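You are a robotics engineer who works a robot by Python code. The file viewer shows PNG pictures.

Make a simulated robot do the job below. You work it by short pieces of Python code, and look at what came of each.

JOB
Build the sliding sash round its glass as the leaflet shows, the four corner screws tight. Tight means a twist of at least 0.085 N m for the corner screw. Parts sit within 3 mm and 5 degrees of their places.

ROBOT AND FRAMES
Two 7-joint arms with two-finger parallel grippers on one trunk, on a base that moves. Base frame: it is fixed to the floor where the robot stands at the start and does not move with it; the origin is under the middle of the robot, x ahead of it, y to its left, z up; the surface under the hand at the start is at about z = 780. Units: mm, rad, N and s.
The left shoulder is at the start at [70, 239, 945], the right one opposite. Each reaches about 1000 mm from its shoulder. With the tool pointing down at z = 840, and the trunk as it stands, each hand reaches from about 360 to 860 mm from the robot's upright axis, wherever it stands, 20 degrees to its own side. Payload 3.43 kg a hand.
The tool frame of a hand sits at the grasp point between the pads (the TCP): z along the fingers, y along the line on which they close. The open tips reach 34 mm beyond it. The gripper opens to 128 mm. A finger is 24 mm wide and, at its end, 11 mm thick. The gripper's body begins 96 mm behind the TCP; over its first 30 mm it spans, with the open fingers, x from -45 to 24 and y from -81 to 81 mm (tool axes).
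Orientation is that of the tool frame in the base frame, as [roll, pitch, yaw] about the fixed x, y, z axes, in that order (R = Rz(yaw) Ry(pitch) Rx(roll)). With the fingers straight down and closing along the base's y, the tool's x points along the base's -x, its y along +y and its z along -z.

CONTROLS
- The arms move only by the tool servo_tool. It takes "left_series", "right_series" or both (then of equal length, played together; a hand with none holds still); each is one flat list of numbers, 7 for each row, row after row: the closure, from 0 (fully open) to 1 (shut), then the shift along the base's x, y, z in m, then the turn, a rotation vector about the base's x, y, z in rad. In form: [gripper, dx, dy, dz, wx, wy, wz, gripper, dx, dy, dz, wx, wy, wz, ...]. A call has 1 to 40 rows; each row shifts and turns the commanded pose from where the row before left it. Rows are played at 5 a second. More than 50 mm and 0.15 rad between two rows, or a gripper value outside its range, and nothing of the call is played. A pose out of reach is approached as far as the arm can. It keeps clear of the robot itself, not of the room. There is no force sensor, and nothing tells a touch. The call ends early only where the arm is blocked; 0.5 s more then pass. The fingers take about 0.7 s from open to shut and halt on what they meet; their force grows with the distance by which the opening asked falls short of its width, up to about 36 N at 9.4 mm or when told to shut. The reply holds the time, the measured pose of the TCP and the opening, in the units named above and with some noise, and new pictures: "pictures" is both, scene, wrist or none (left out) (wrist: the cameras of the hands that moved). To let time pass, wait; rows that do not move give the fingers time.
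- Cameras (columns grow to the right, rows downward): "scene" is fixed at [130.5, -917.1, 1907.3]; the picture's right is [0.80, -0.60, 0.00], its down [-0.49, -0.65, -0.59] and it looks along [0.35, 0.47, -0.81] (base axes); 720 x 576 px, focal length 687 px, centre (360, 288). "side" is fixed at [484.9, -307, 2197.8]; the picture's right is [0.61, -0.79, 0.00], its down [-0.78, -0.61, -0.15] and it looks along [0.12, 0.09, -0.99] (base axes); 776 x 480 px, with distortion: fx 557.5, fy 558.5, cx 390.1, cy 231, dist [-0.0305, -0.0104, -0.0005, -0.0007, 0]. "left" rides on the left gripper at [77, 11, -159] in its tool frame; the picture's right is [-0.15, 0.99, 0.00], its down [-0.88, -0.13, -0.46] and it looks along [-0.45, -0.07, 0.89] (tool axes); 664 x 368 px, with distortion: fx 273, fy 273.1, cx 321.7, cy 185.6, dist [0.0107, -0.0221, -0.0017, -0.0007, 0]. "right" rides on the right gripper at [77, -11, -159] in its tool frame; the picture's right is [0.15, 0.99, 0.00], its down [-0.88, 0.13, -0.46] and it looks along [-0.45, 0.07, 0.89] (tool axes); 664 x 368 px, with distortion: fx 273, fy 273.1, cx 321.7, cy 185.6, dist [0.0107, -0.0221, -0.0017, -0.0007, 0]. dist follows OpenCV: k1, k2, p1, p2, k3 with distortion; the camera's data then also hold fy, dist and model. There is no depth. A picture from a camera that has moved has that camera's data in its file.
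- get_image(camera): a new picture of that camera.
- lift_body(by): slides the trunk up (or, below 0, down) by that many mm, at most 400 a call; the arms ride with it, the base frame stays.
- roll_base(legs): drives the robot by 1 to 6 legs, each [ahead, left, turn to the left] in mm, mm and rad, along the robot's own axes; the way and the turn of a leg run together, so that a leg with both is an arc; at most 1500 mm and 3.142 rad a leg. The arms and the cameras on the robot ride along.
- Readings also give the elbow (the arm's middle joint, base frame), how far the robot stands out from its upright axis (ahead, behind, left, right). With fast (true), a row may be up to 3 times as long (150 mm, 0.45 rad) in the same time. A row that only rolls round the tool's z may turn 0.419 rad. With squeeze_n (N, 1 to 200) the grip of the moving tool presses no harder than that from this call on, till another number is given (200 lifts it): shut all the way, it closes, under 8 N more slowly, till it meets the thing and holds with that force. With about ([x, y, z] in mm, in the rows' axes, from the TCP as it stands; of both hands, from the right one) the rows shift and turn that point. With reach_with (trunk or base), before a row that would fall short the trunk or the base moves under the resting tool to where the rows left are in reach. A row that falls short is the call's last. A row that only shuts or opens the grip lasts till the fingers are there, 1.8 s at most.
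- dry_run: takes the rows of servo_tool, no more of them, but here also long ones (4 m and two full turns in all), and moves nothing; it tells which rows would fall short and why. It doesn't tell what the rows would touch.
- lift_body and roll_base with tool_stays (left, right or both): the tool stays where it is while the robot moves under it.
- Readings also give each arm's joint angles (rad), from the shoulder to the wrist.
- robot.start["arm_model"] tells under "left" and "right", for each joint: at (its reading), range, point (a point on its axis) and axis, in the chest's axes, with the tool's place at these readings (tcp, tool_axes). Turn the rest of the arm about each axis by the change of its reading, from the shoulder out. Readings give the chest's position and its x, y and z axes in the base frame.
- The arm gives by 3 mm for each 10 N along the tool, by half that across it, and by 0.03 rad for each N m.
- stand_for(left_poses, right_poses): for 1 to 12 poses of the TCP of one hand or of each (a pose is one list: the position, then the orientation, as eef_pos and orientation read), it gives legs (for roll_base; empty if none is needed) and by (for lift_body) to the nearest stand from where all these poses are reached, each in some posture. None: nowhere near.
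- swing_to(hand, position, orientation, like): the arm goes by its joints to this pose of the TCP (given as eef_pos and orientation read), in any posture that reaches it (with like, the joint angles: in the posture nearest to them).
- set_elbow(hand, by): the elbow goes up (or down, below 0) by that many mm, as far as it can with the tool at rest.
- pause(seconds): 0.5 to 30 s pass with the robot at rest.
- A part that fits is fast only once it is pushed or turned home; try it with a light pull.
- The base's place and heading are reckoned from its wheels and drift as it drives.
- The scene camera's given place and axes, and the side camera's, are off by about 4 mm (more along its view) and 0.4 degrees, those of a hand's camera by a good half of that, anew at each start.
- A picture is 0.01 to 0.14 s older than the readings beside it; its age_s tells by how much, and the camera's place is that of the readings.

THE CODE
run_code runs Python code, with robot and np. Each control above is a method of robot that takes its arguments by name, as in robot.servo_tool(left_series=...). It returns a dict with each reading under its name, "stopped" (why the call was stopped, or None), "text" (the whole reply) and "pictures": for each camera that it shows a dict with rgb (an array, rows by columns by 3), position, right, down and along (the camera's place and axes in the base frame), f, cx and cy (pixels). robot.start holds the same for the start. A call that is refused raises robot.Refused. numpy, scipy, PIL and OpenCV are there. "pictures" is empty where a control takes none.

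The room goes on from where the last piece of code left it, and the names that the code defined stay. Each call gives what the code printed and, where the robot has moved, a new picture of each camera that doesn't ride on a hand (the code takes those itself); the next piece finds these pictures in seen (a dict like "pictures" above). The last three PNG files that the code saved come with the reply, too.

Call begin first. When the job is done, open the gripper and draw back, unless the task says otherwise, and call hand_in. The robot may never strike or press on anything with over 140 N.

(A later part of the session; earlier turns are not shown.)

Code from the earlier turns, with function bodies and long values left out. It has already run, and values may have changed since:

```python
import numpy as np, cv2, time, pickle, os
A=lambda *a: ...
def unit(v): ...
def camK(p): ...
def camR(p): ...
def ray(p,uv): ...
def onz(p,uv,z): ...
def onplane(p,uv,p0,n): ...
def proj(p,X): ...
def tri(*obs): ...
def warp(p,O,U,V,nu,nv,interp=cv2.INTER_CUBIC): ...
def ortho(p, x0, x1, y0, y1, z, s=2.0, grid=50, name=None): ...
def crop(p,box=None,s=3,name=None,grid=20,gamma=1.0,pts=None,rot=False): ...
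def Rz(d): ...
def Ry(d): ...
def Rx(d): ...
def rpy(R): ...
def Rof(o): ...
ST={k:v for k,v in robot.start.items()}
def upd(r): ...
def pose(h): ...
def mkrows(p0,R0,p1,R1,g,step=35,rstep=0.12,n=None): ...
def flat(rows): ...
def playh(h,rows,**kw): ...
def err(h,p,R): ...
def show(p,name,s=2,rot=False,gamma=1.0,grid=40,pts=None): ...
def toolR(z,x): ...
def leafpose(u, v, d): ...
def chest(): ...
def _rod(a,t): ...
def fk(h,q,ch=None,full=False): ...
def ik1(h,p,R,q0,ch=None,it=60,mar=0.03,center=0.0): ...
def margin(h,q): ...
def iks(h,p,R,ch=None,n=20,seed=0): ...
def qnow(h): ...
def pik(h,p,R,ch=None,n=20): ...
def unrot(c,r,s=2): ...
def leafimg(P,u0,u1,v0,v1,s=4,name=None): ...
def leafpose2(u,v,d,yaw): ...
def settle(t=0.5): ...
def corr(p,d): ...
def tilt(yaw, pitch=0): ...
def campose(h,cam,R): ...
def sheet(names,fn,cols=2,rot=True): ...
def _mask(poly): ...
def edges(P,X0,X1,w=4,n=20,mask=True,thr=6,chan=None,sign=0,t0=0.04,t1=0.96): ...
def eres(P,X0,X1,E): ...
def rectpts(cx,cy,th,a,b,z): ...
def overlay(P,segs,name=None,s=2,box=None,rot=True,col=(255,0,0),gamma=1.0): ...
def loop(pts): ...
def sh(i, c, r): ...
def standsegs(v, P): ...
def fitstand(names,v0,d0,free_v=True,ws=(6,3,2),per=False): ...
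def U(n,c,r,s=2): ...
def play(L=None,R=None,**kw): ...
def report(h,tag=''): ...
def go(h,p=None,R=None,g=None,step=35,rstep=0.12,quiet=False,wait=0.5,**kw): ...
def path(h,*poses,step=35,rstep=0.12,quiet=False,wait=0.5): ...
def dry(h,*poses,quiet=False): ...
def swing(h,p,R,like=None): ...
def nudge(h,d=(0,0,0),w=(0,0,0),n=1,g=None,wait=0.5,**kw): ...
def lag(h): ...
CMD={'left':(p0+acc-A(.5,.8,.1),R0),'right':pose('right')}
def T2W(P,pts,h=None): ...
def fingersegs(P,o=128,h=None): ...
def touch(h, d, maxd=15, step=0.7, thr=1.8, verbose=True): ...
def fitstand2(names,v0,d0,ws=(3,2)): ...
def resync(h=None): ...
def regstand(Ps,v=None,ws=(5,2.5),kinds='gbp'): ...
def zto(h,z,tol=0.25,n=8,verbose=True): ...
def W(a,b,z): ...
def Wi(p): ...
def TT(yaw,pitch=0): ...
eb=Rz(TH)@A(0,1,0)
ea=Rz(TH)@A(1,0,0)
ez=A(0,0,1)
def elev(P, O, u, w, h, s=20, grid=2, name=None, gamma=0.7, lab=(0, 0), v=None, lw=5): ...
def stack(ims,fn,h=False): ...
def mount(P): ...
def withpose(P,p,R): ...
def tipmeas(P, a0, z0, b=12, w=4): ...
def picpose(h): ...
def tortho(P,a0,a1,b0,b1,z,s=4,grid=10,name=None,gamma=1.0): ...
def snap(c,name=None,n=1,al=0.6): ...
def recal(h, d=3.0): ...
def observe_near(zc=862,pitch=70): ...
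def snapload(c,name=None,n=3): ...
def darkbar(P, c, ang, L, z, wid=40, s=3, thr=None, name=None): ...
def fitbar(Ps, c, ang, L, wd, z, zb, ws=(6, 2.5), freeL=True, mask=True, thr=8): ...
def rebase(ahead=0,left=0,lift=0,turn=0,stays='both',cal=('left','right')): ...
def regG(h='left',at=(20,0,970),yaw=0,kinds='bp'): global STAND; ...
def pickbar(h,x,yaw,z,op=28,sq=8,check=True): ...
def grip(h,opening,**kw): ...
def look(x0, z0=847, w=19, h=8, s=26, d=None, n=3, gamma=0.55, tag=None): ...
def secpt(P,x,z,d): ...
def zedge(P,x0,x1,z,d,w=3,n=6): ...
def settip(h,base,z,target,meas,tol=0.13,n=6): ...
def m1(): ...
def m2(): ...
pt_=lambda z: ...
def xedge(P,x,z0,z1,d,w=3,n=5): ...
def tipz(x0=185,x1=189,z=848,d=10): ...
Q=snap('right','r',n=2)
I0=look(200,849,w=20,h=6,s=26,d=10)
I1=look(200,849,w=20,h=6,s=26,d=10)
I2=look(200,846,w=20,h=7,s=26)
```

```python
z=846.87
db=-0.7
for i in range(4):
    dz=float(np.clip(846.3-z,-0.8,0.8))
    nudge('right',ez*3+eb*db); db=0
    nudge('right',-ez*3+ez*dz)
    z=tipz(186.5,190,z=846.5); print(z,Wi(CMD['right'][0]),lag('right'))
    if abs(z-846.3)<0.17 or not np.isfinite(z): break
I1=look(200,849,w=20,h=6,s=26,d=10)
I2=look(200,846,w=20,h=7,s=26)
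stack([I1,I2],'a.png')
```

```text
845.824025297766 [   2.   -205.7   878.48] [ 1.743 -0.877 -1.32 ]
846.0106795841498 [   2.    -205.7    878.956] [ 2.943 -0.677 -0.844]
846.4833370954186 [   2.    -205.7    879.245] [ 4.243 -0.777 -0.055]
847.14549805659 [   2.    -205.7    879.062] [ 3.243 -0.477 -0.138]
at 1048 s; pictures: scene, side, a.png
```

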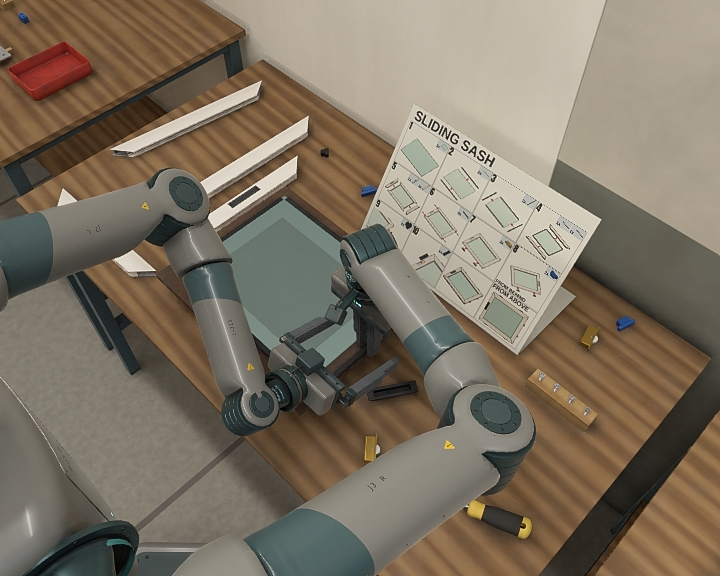

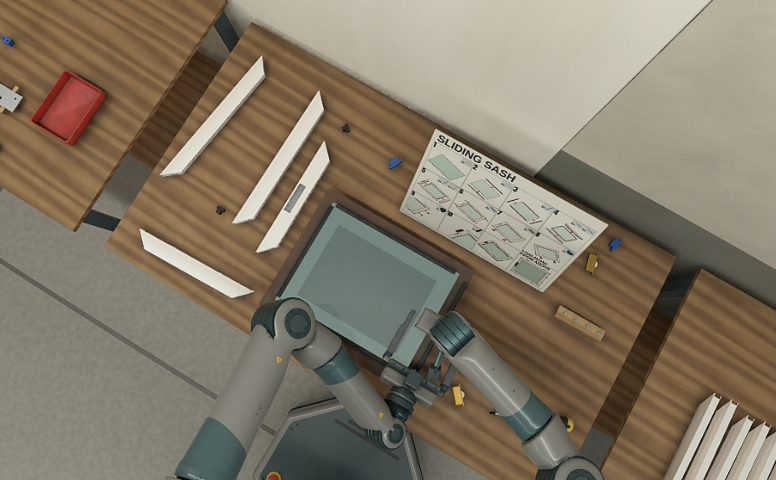

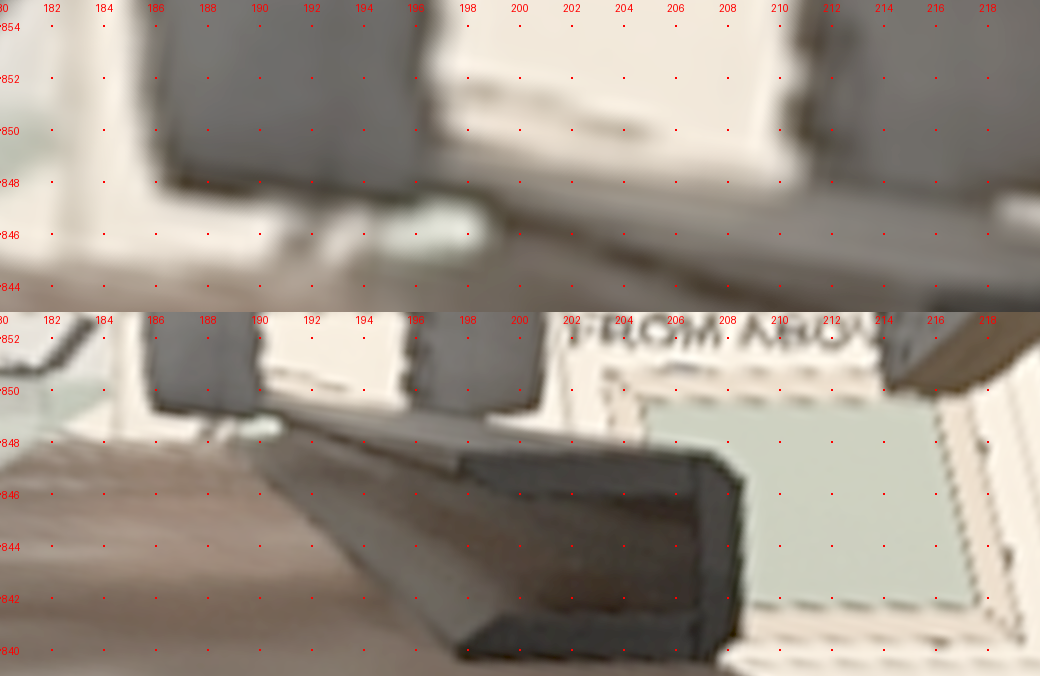

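```python
for i in range(4):
    nudge('right',-ez*0.4)
    z=tipz(187,190,z=846.7); print(z,Wi(CMD['right'][0]),lag('right'))
    if z<846.55 or not np.isfinite(z): break
I1=look(200,849,w=20,h=6,s=26,d=10)
I2=look(200,846,w=20,h=7,s=26)
stack([I1,I2],'a.png')
```

```text
846.3543509393121 [   2.    -205.7    878.662] [ 1.443 -1.677 -1.338]
at 1049 s; pictures: scene, side, a.png
```

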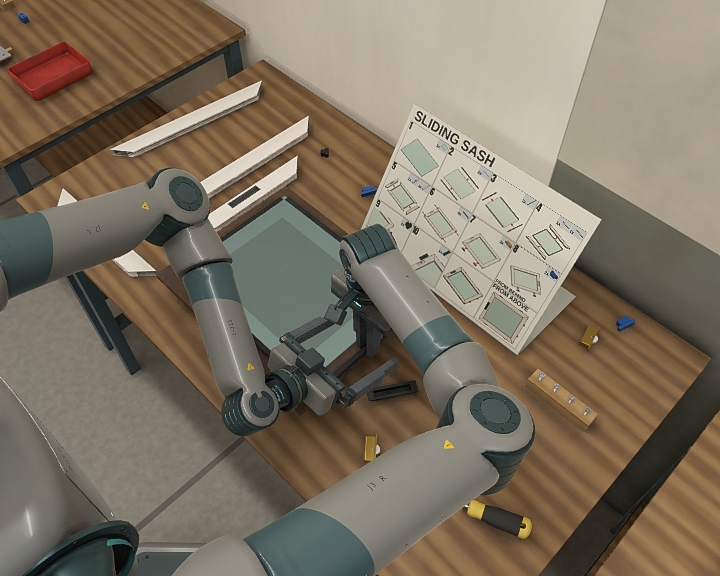

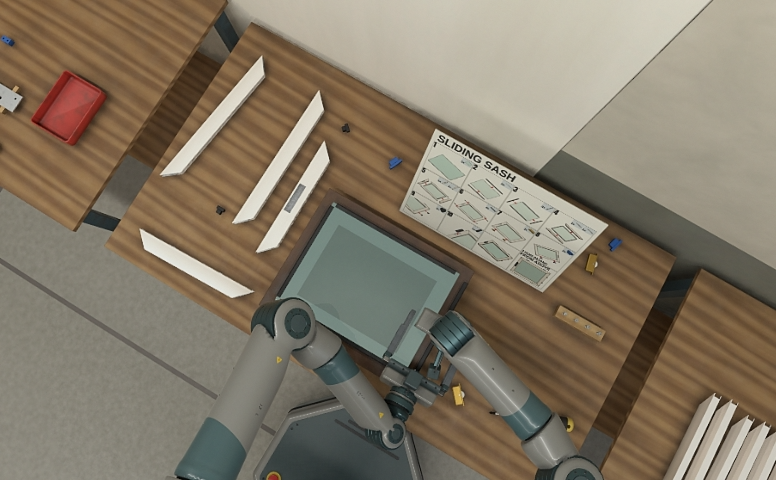

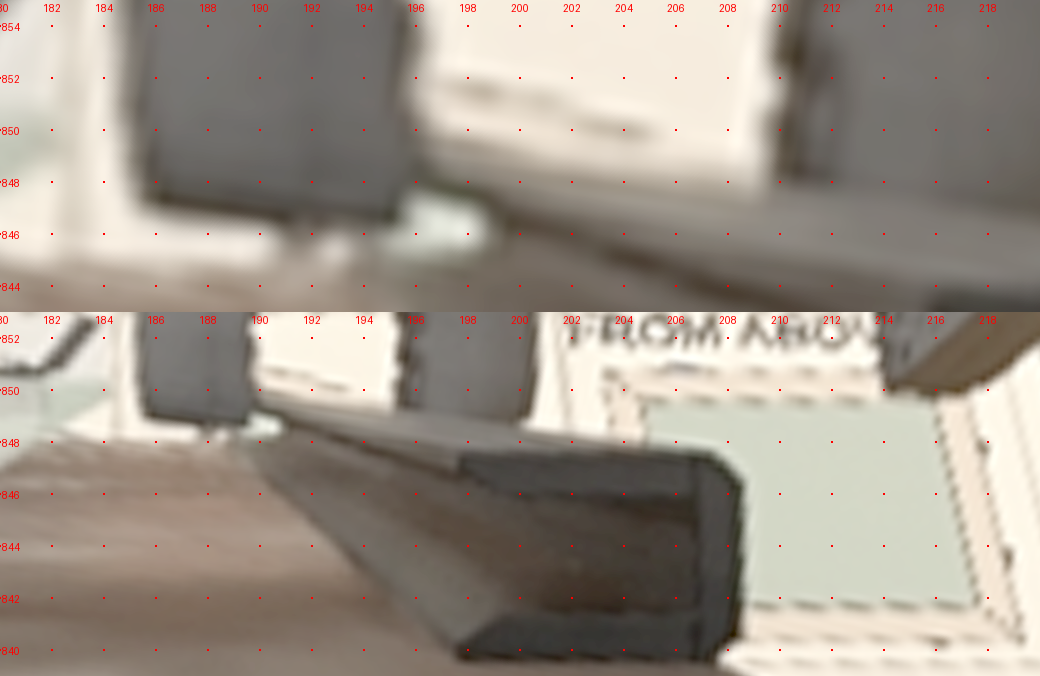

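```python
grip('right',0,squeeze_n=6)
I0=look(193,849,w=20,h=6,s=26,d=10)
if ST['right_opening']>9.5:
    nudge('right',ez*4.9+eb*1.0,n=2); print(tipz(187.5,190,z=851.8),Wi(CMD['right'][0]))
I1=look(193,849,w=20,h=7,s=26,d=10)
I2=look(193,848,w=20,h=7,s=26)
stack([I0,I1,I2],'a.png')
Q=snap('right','r',n=2)
tortho(Q,-100,30,-225,-170,852,s=8,grid=10,gamma=0.7).rotate(90,expand=True).save('b.png')
```

```text
right opening 9.9
851.1456632791928 [   2.    -204.7    883.562]
at 1052 s; pictures: scene, side, a.png, b.png
```

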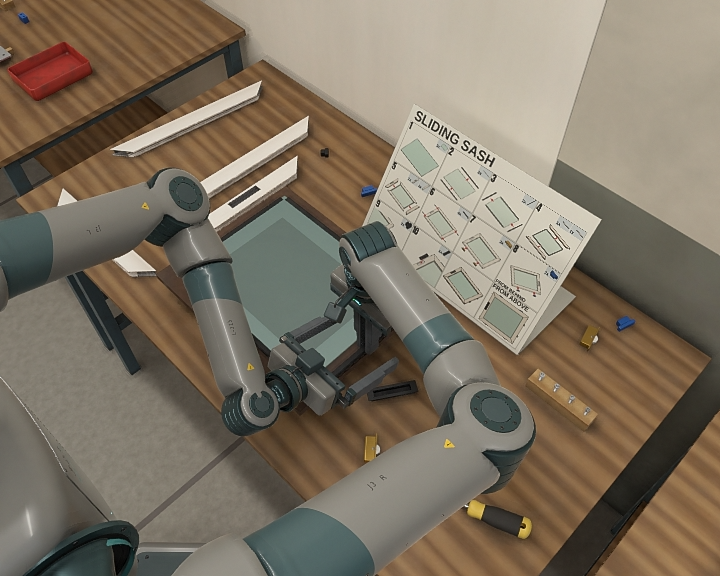

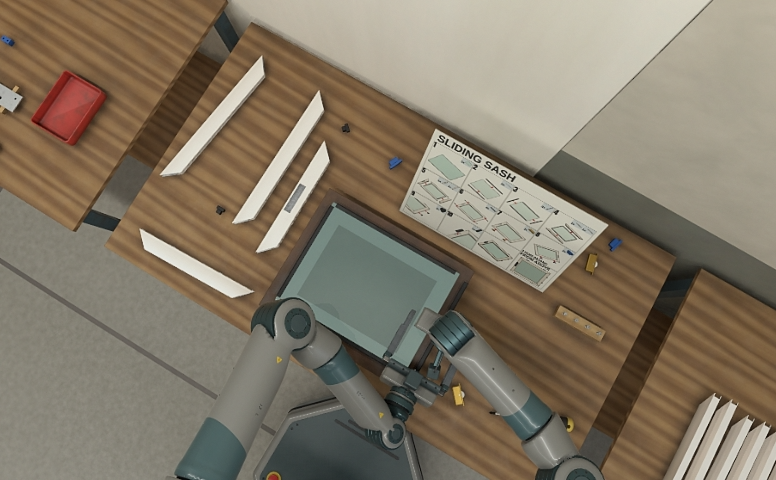

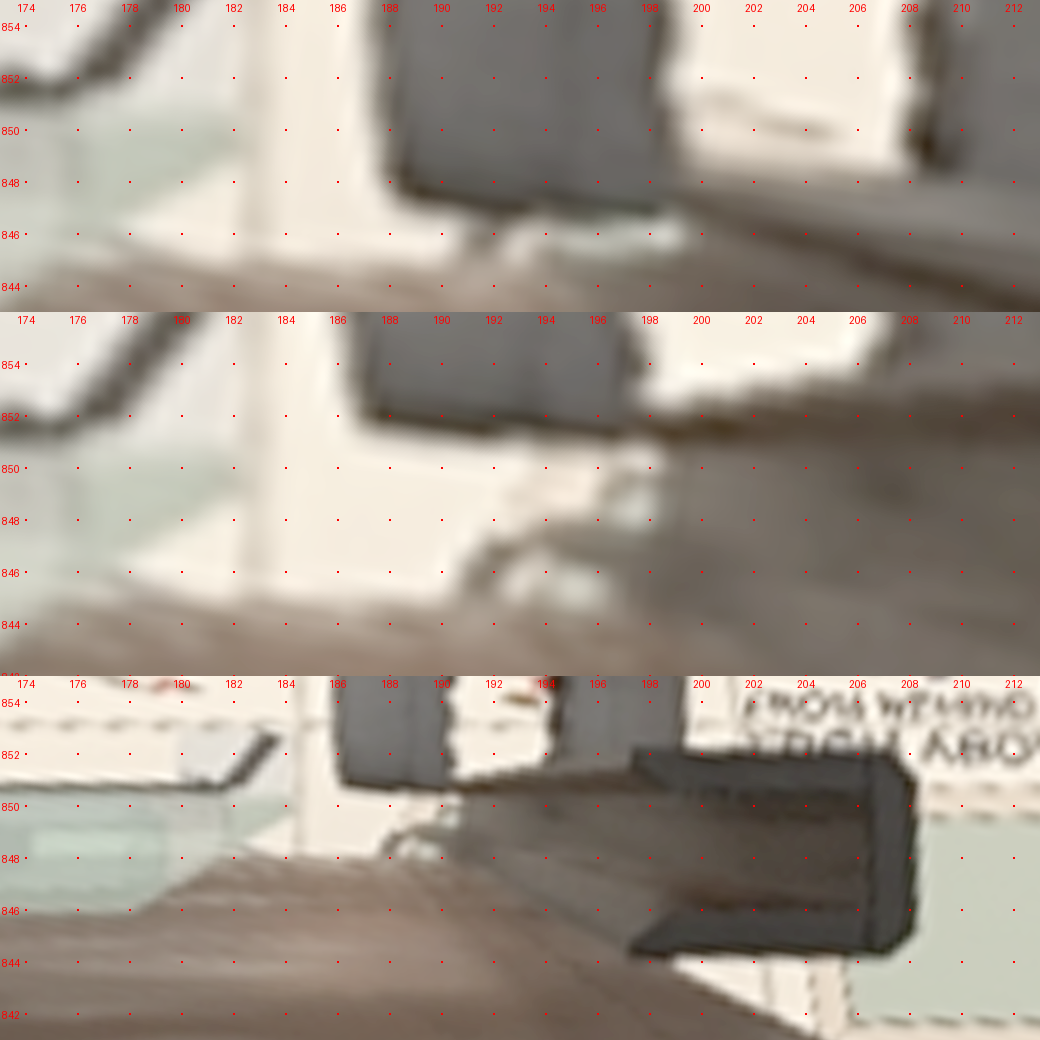

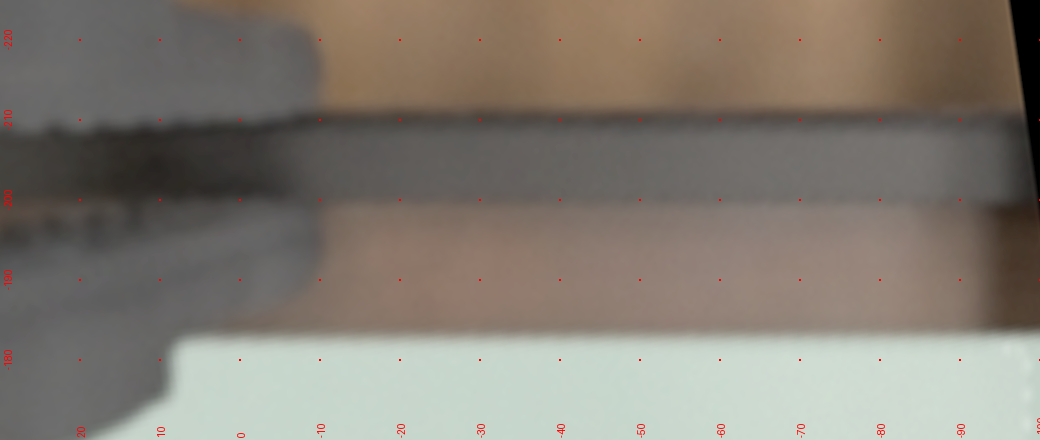

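```python
nudge('right',ez*0.8+eb*4.0,n=2); print(tipz(184,188,z=851.8),Wi(CMD['right'][0]),lag('right'))
I1=look(190,849,w=20,h=6,s=26,d=10)
I2=look(190,848,w=20,h=6,s=26)
stack([I1,I2],'a.png')
```

```text
852.3113518617206 [   2.    -200.7    884.362] [ 1.973 -0.222 -2.638]
at 1053 s; pictures: scene, side, a.png
```

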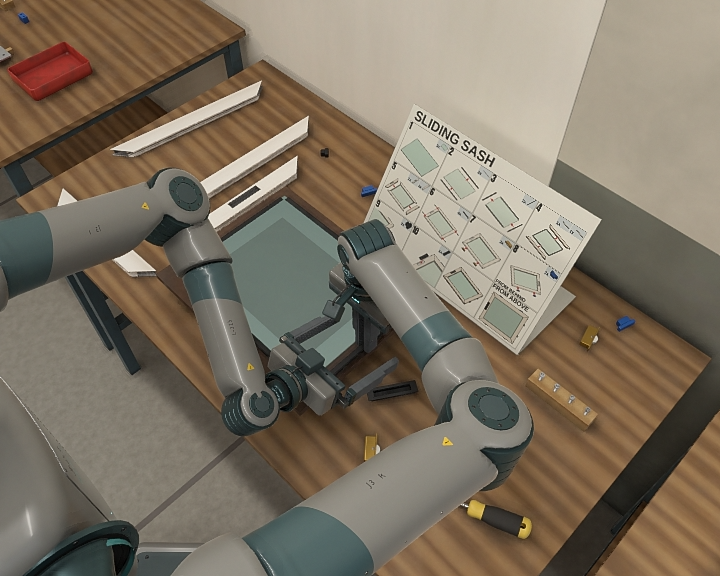

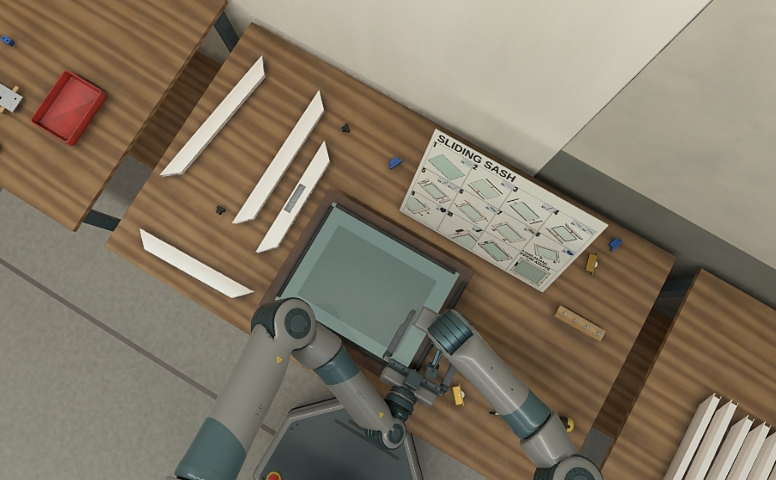

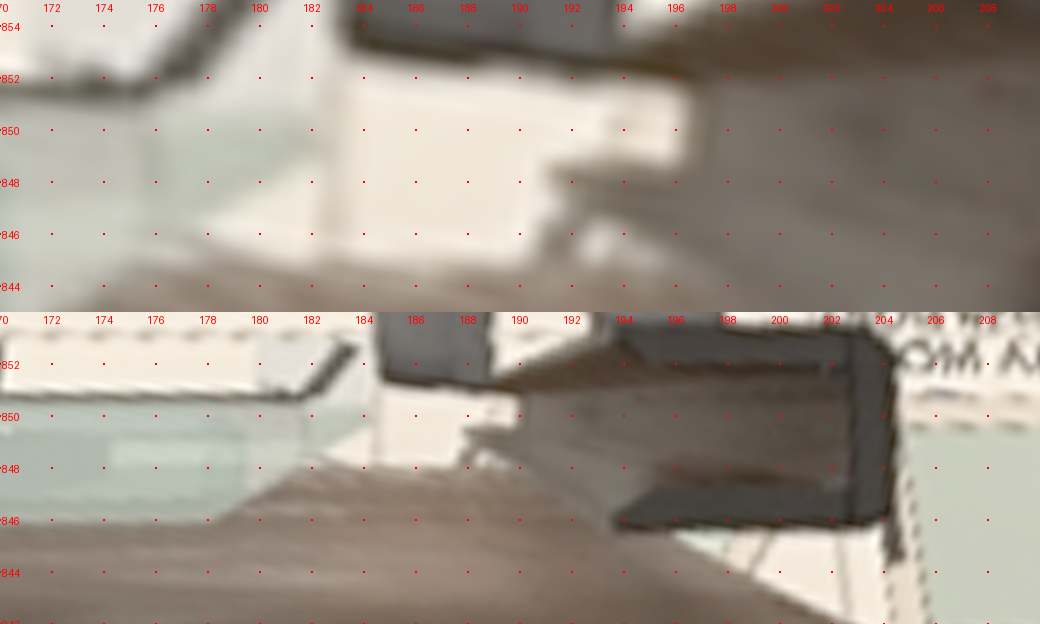

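```python
nudge('right',-ez*0.6+eb*5.0,n=2); print(tipz(184,187,z=851.8),Wi(CMD['right'][0]),lag('right'))
I0=look(188,848,w=20,h=6,s=26)
nudge('right',eb*5.0,n=2); print(Wi(CMD['right'][0]),lag('right'))
I1=look(188,849,w=20,h=6,s=26,d=10)
I2=look(188,848,w=20,h=6,s=26)
stack([I0,I1,I2],'a.png')
Q=snap('right','r',n=2)
tortho(Q,-100,30,-215,-160,852,s=8,grid=10,gamma=0.7).rotate(90,expand=True).save('b.png')
```

```text
851.5467461392801 [   2.    -195.7    883.762] [ 1.703 -0.167 -1.838]
[   2.    -190.7    883.762] [ 0.533  0.687 -1.238]
at 1056 s; pictures: scene, side, a.png, b.png
```

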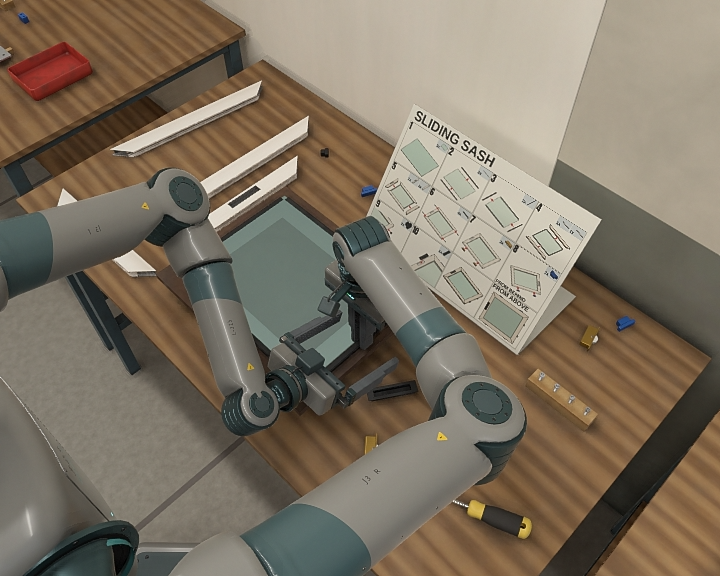

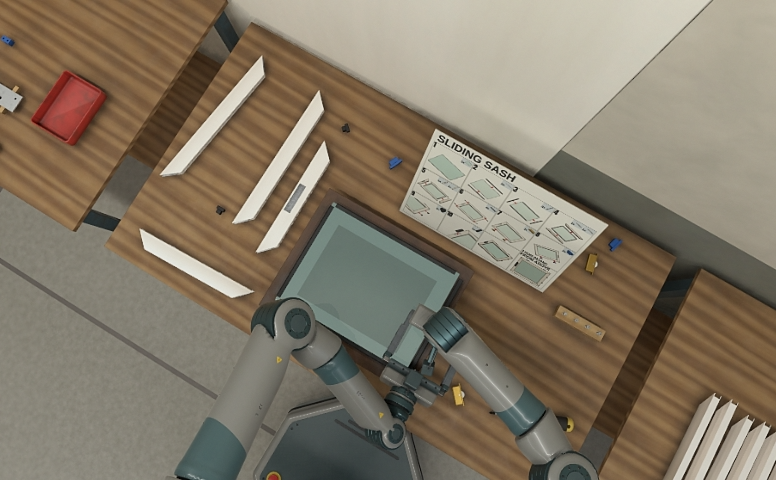

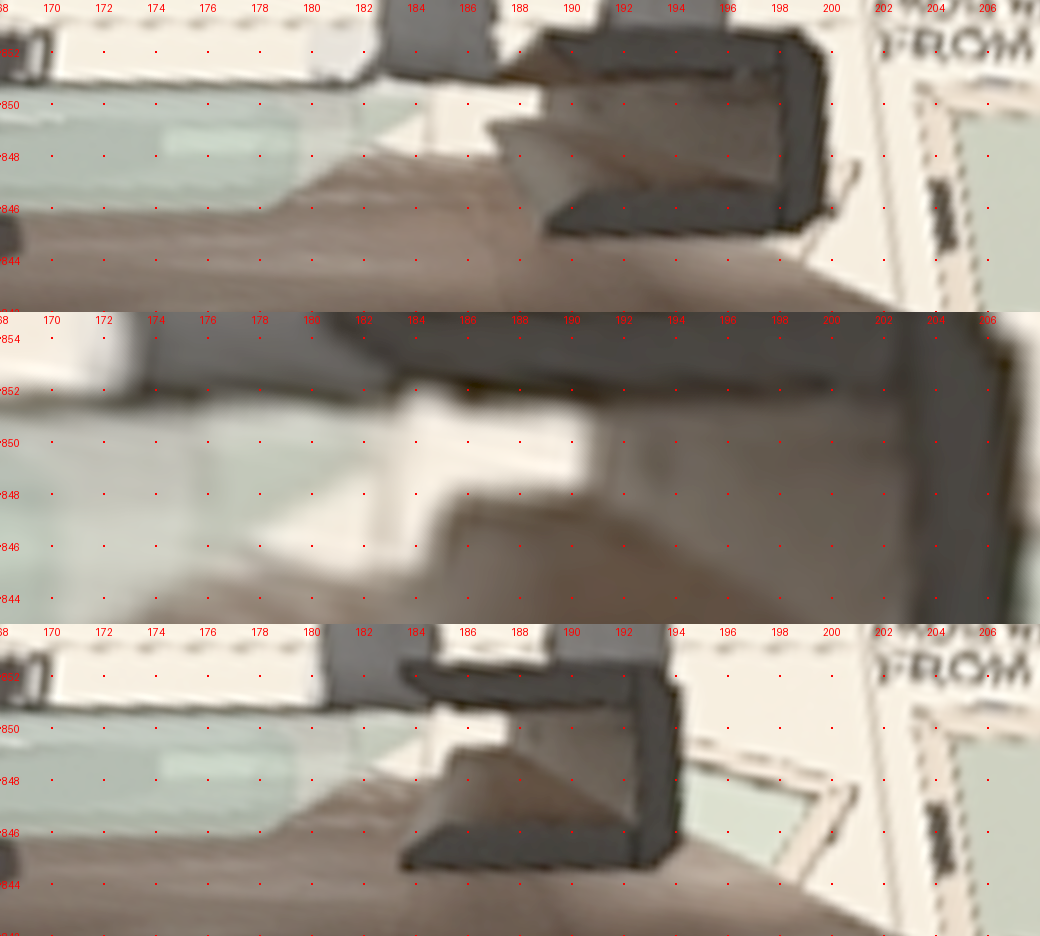

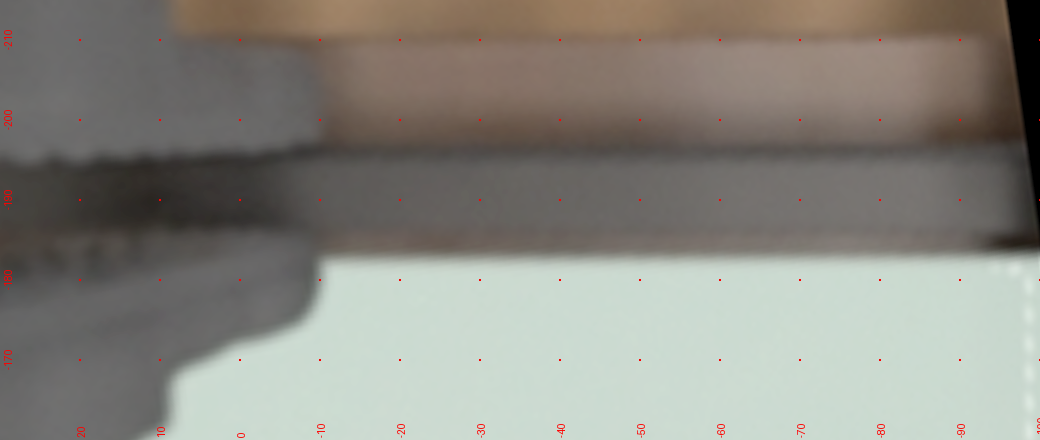

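```python
ims=[]
for i,s in enumerate([3,3,3]):
    nudge('right',eb*s+ez*(0.15 if i==0 else 0),n=2); print(Wi(CMD['right'][0]),lag('right'),ST['right_opening'])
    ims.append(look(182,848,w=20,h=6,s=26))
stack(ims,'a.png')
Q=snap('right','r',n=2)
tortho(Q,-100,30,-215,-160,852,s=8,grid=10,gamma=0.7).rotate(90,expand=True).save('b.png')
```

```text
[   2.    -187.7    883.912] [ 1.731 -1.24  -1.888] 9.9
[   2.    -184.7    883.912] [ 1.929 -0.667 -1.688] 9.9
[   2.    -181.7    883.912] [ 1.727 -2.494 -2.488] 9.9
at 1059 s; pictures: scene, side, a.png, b.png
```

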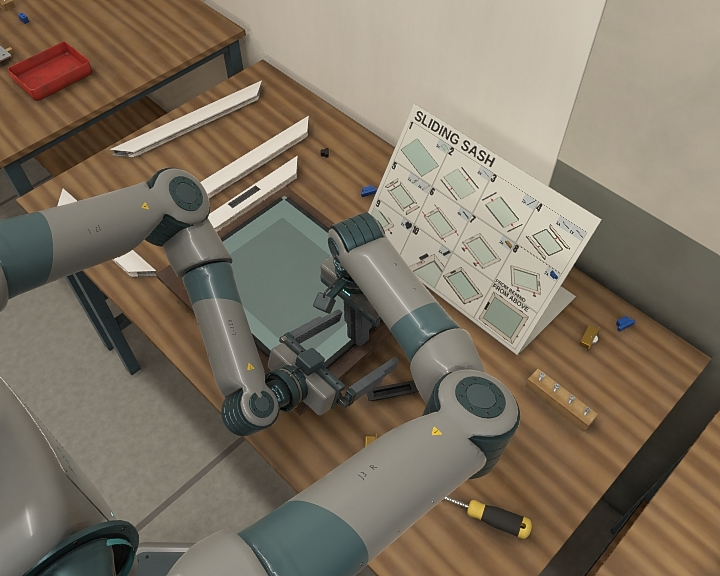

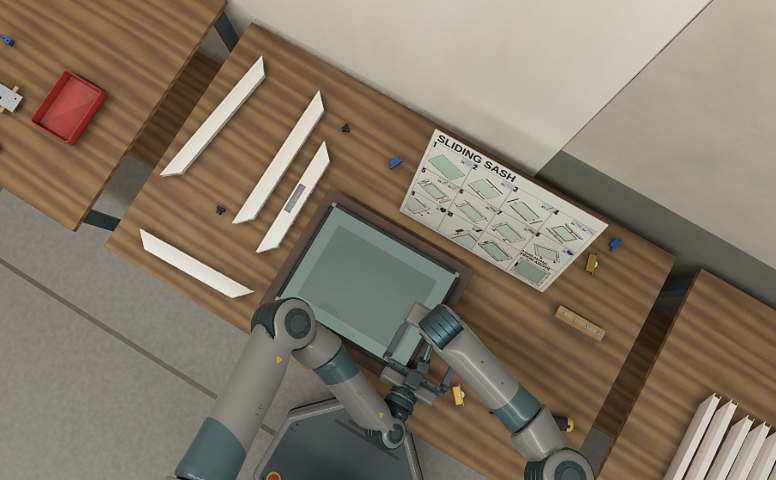

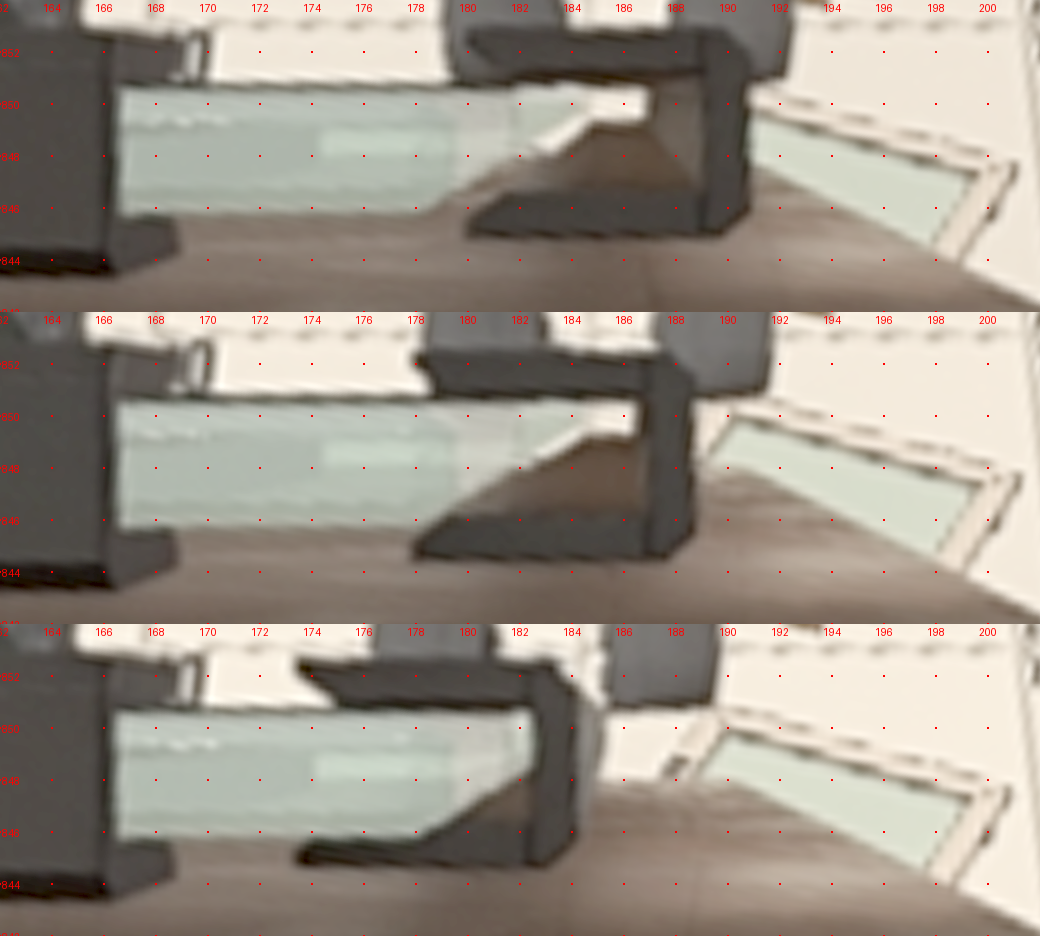

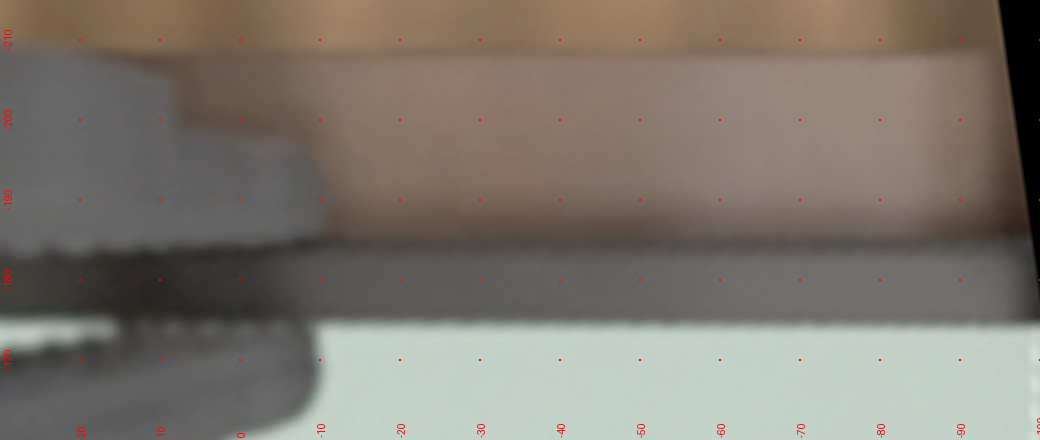

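```python
ims=[]
nudge('right',eb*2.2,n=2); print(Wi(CMD['right'][0]),lag('right'),ST['right_opening'])
ims.append(look(182,848,w=20,h=6,s=26))
grip('right',16,squeeze_n=200)
nudge('right',ez*10,n=2)
ims.append(look(182,848,w=20,h=6,s=26))
nudge('right',-eb*22,n=2); grip('right',0)
nudge('right',-ez*17,n=3); print(Wi(CMD['right'][0]),lag('right'))
ims.append(look(182,848,w=20,h=6,s=26,d=10))
stack(ims,'a.png')
```

```text
[   2.    -179.5    883.912] [ 2.232 -0.614 -0.388] 9.9
right opening 16.1
right opening 0.0
[   2.    -201.5    876.912] [ 1.48  -0.615 -2.088]
at 1068 s; pictures: scene, side, a.png
```

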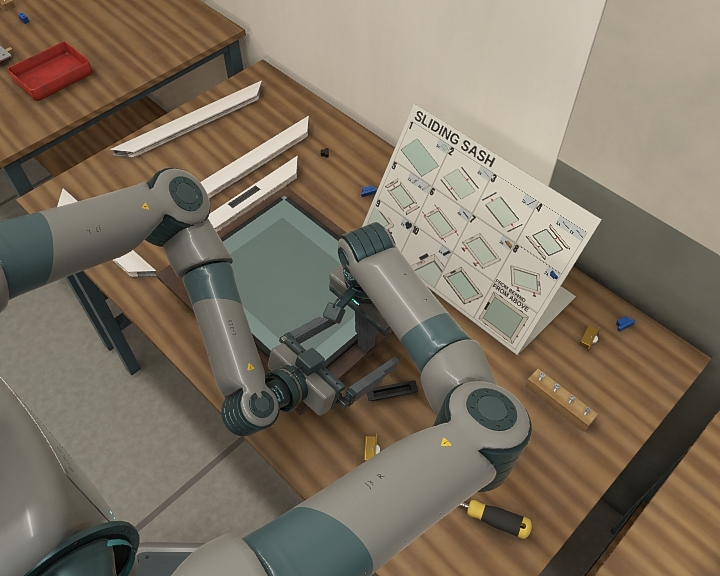

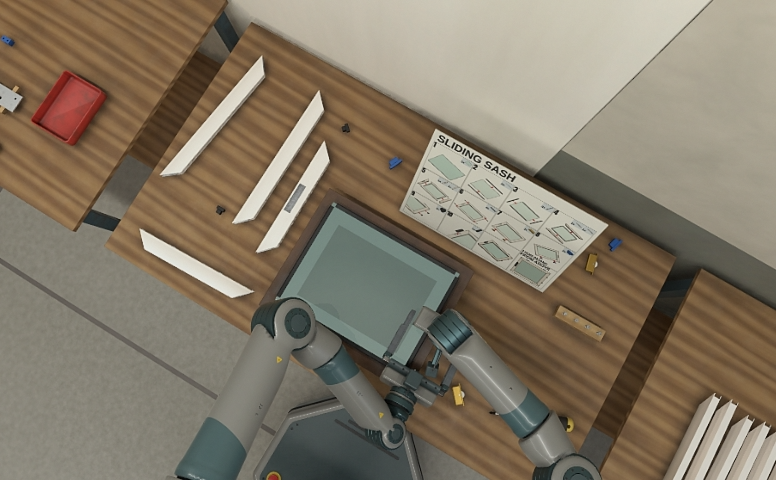

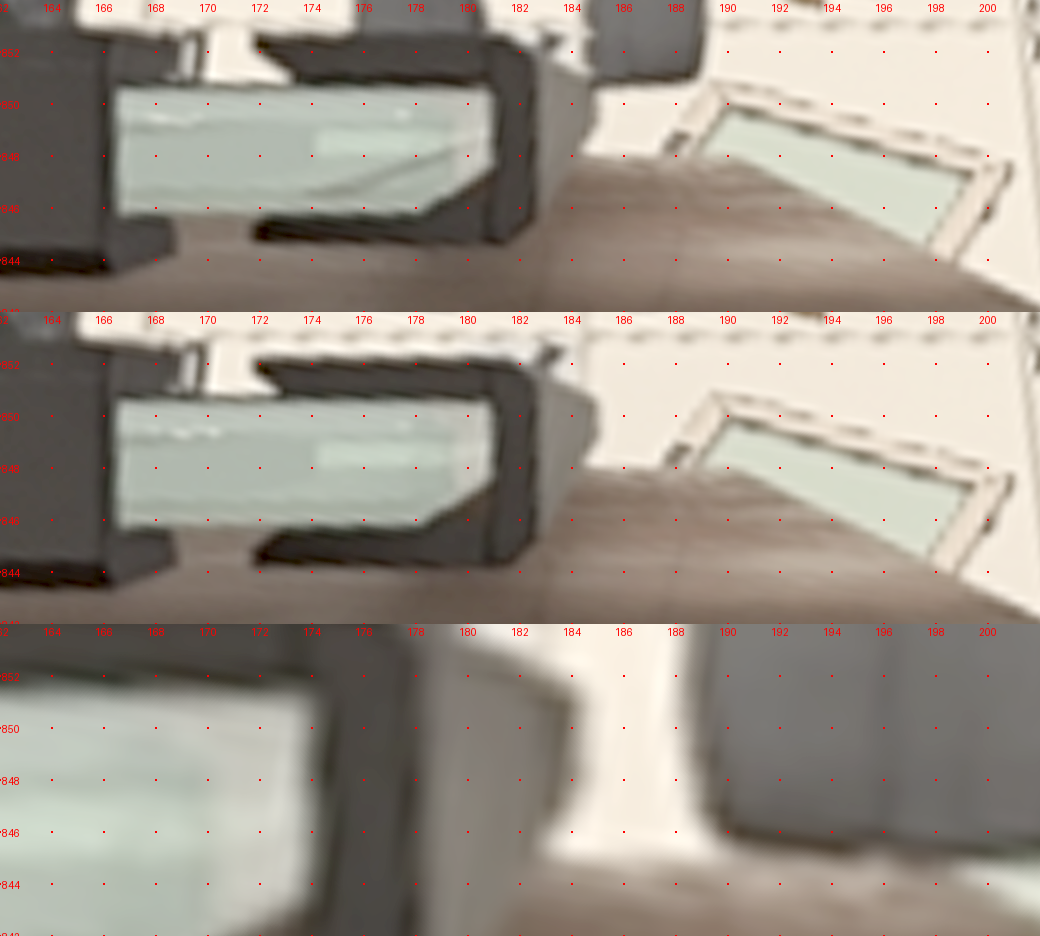

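```python
ims=[]
for s in [5.5,2,2]:
    nudge('right',eb*s,n=2); print(Wi(CMD['right'][0]),lag('right'))
    ims.append(look(182,848,w=20,h=6,s=22))
nudge('right',-eb*8,n=2)
ims.append(look(182,848,w=20,h=6,s=22))
stack(ims,'a.png')
```

```text
[   2.    -196.     876.912] [ 1.543  0.135 -1.188]
[   2.    -194.     876.912] [ 1.875 -0.583 -2.688]
[   2.    -192.     876.912] [ 0.207  0.299 -1.988]
at 1073 s; pictures: scene, side, a.png
```

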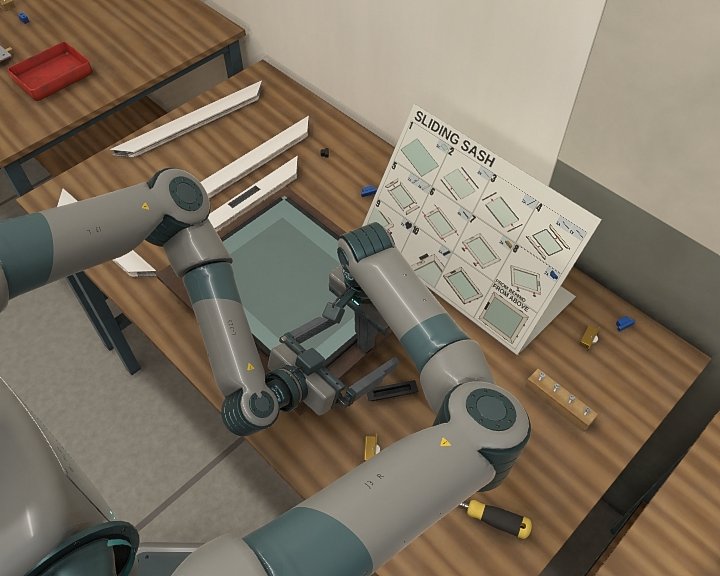

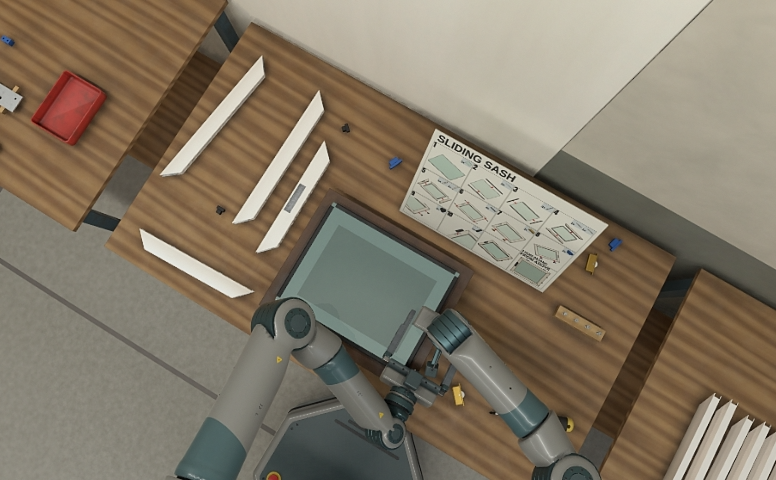

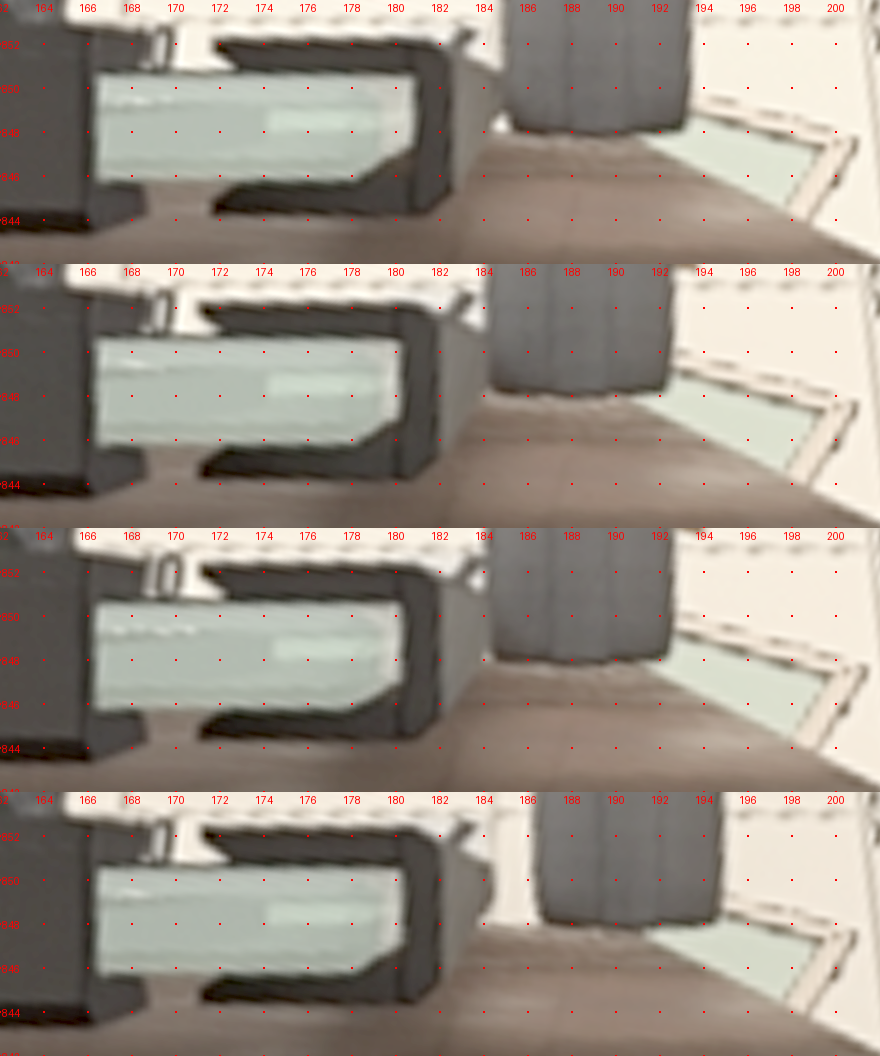

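```python
ims=[]
nudge('right',eb*9.2,n=3); print(Wi(CMD['right'][0]),lag('right'))
ims.append(look(182,848,w=20,h=6,s=22))
nudge('right',-eb*10,n=2)
ims.append(look(182,848,w=20,h=6,s=22))
stack(ims,'a.png')
path('right',(W(2,-205,960),None),(W(2,-330,1020),None),step=25)
go('left',CMD['left'][0]+ez*12,step=6)
go('left',CMD['left'][0]+ez*100-ea*20)
path('left',(W(-30,-150,1030),TT(0)),(W(30,0,1100),TT(0)))
P=snap('left','l',n=2)
tortho(P,-180,180,-220,220,852,s=2.5,grid=20,name='b.png',gamma=0.8)
```

```text
[   2.    -190.8    876.912] [2.447 2.088 0.112]
 right at [ 545.1 -542.3 1021.4] cmd-meas [ 2.4 -0.8 -1.4] [0.  0.2 0.2] open 0.0
 left at [ 500.7 -414.8  881.7] cmd-meas [ 0.1 -1.4 -1.3] [-0.   0.  -0.2] open 128.1
 left at [ 482.1 -417.7  981. ] cmd-meas [-1.1 -1.1 -0.6] [-0.   0.  -0.2] open 128.1
 left at [ 532.3 -212.8 1099.2] cmd-meas [-1.3  0.5  0.8] [ 0.2 -0.  -0. ] open 128.1
at 1087 s; pictures: scene, side, a.png, b.png
```

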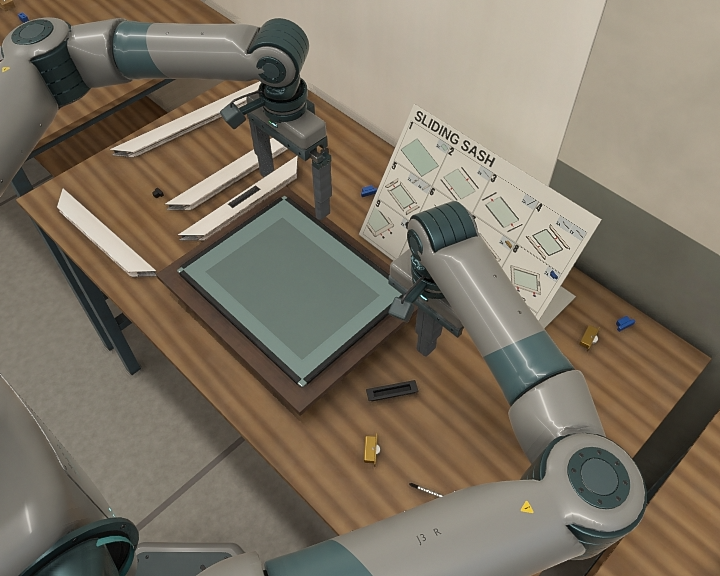

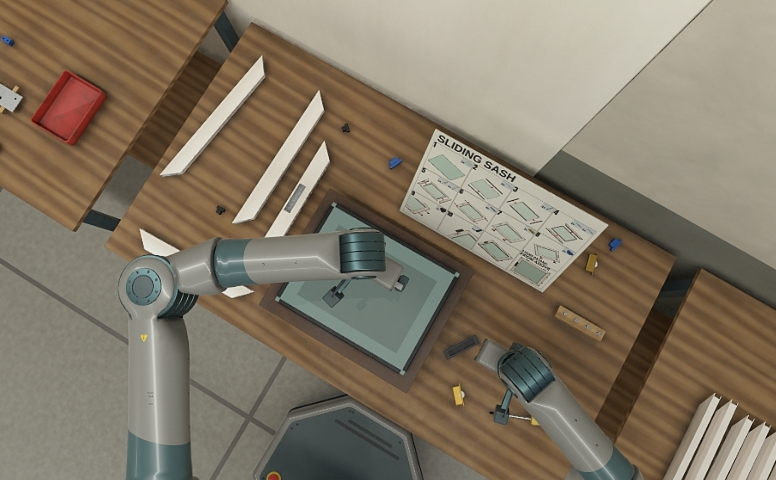

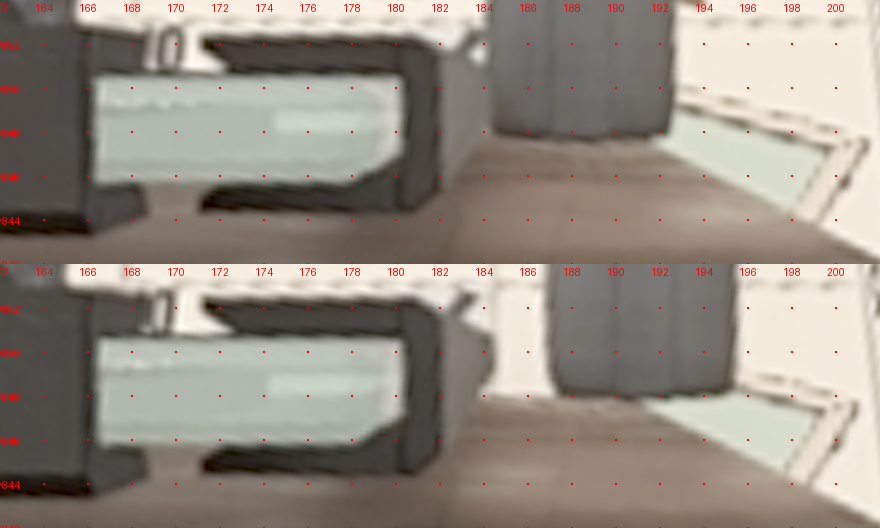

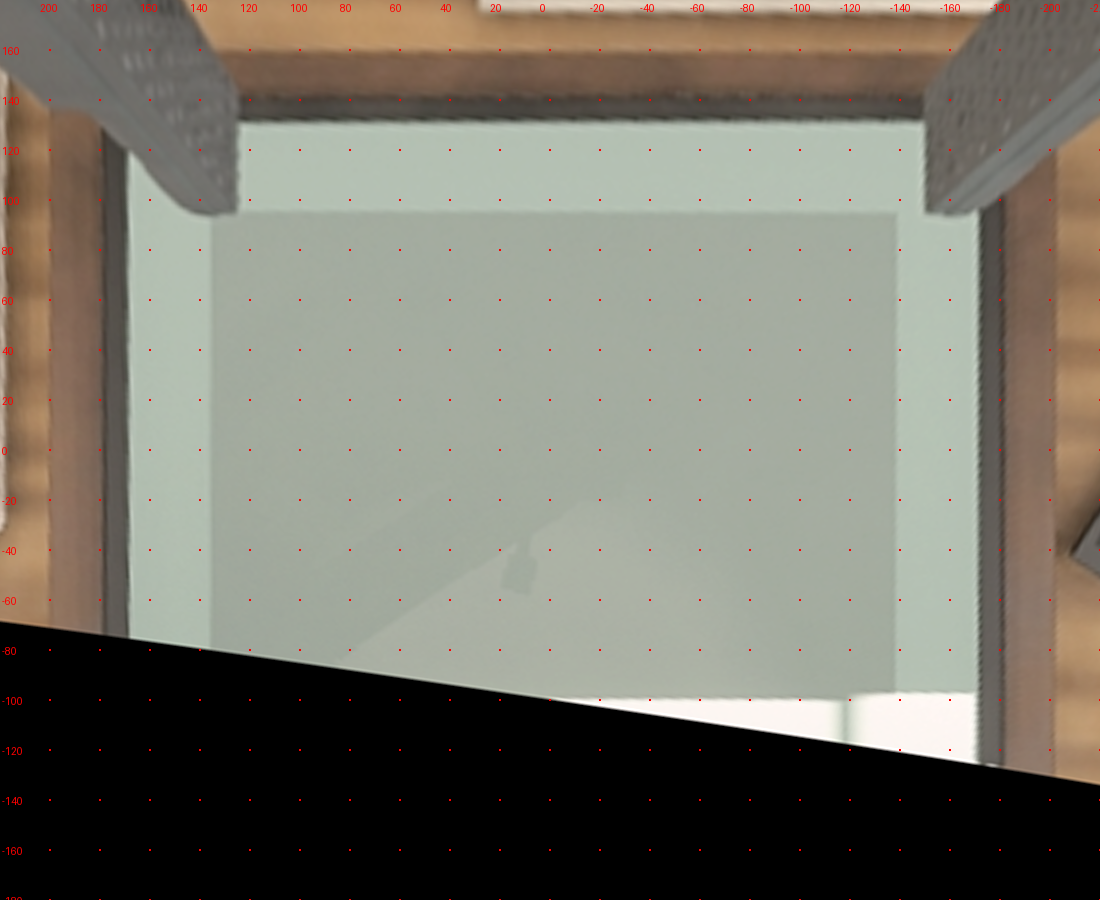

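```python
path('right',(W(-60,-380,1060),TT(0)))
path('left',(W(-60,-20,1100),TT(0)))
rebase(ahead=100,left=370,lift=-50,stays=None)
print(Wi(A(*ST['robot x, y, heading'][:2],0)))
P=snap('left','l',n=2); show(P,'l.png',rot=True)
print(Wi(CMD['left'][0]),Wi(CMD['right'][0]))
```

```text
right at [ 491.2 -600.  1062.2] cmd-meas [ 1.6 -0.9 -2.2] [0.  0.2 0.2] open 0.0
 left at [ 444.7 -243.5 1100.7] cmd-meas [-0.2 -0.7 -0.7] [ 0.2 -0.1 -0. ] open 128.1
base [-23.3, -126.8, 0.12] chest [-16.6, -129.8, 1242.6] [ 499.1  138.5 1051.7] [ 542.8 -219.9 1012.6]
left cmd offset [-0.33 -0.64 -0.19] [ 0.02 -0.02 -0.04] sd [0.34 0.64 0.47] [0.02 0.03 0.05]
right cmd offset [-0.57 -1.75  0.56] [-0.02  0.09  0.03] sd [0.67 0.74 0.3 ] [0.02 0.05 0.03]
[-507.878  158.982    0.   ]
[  45.768  352.485 1051.893] [  41.447   -7.474 1012.035]
at 1110 s; pictures: scene, side, l.png
```

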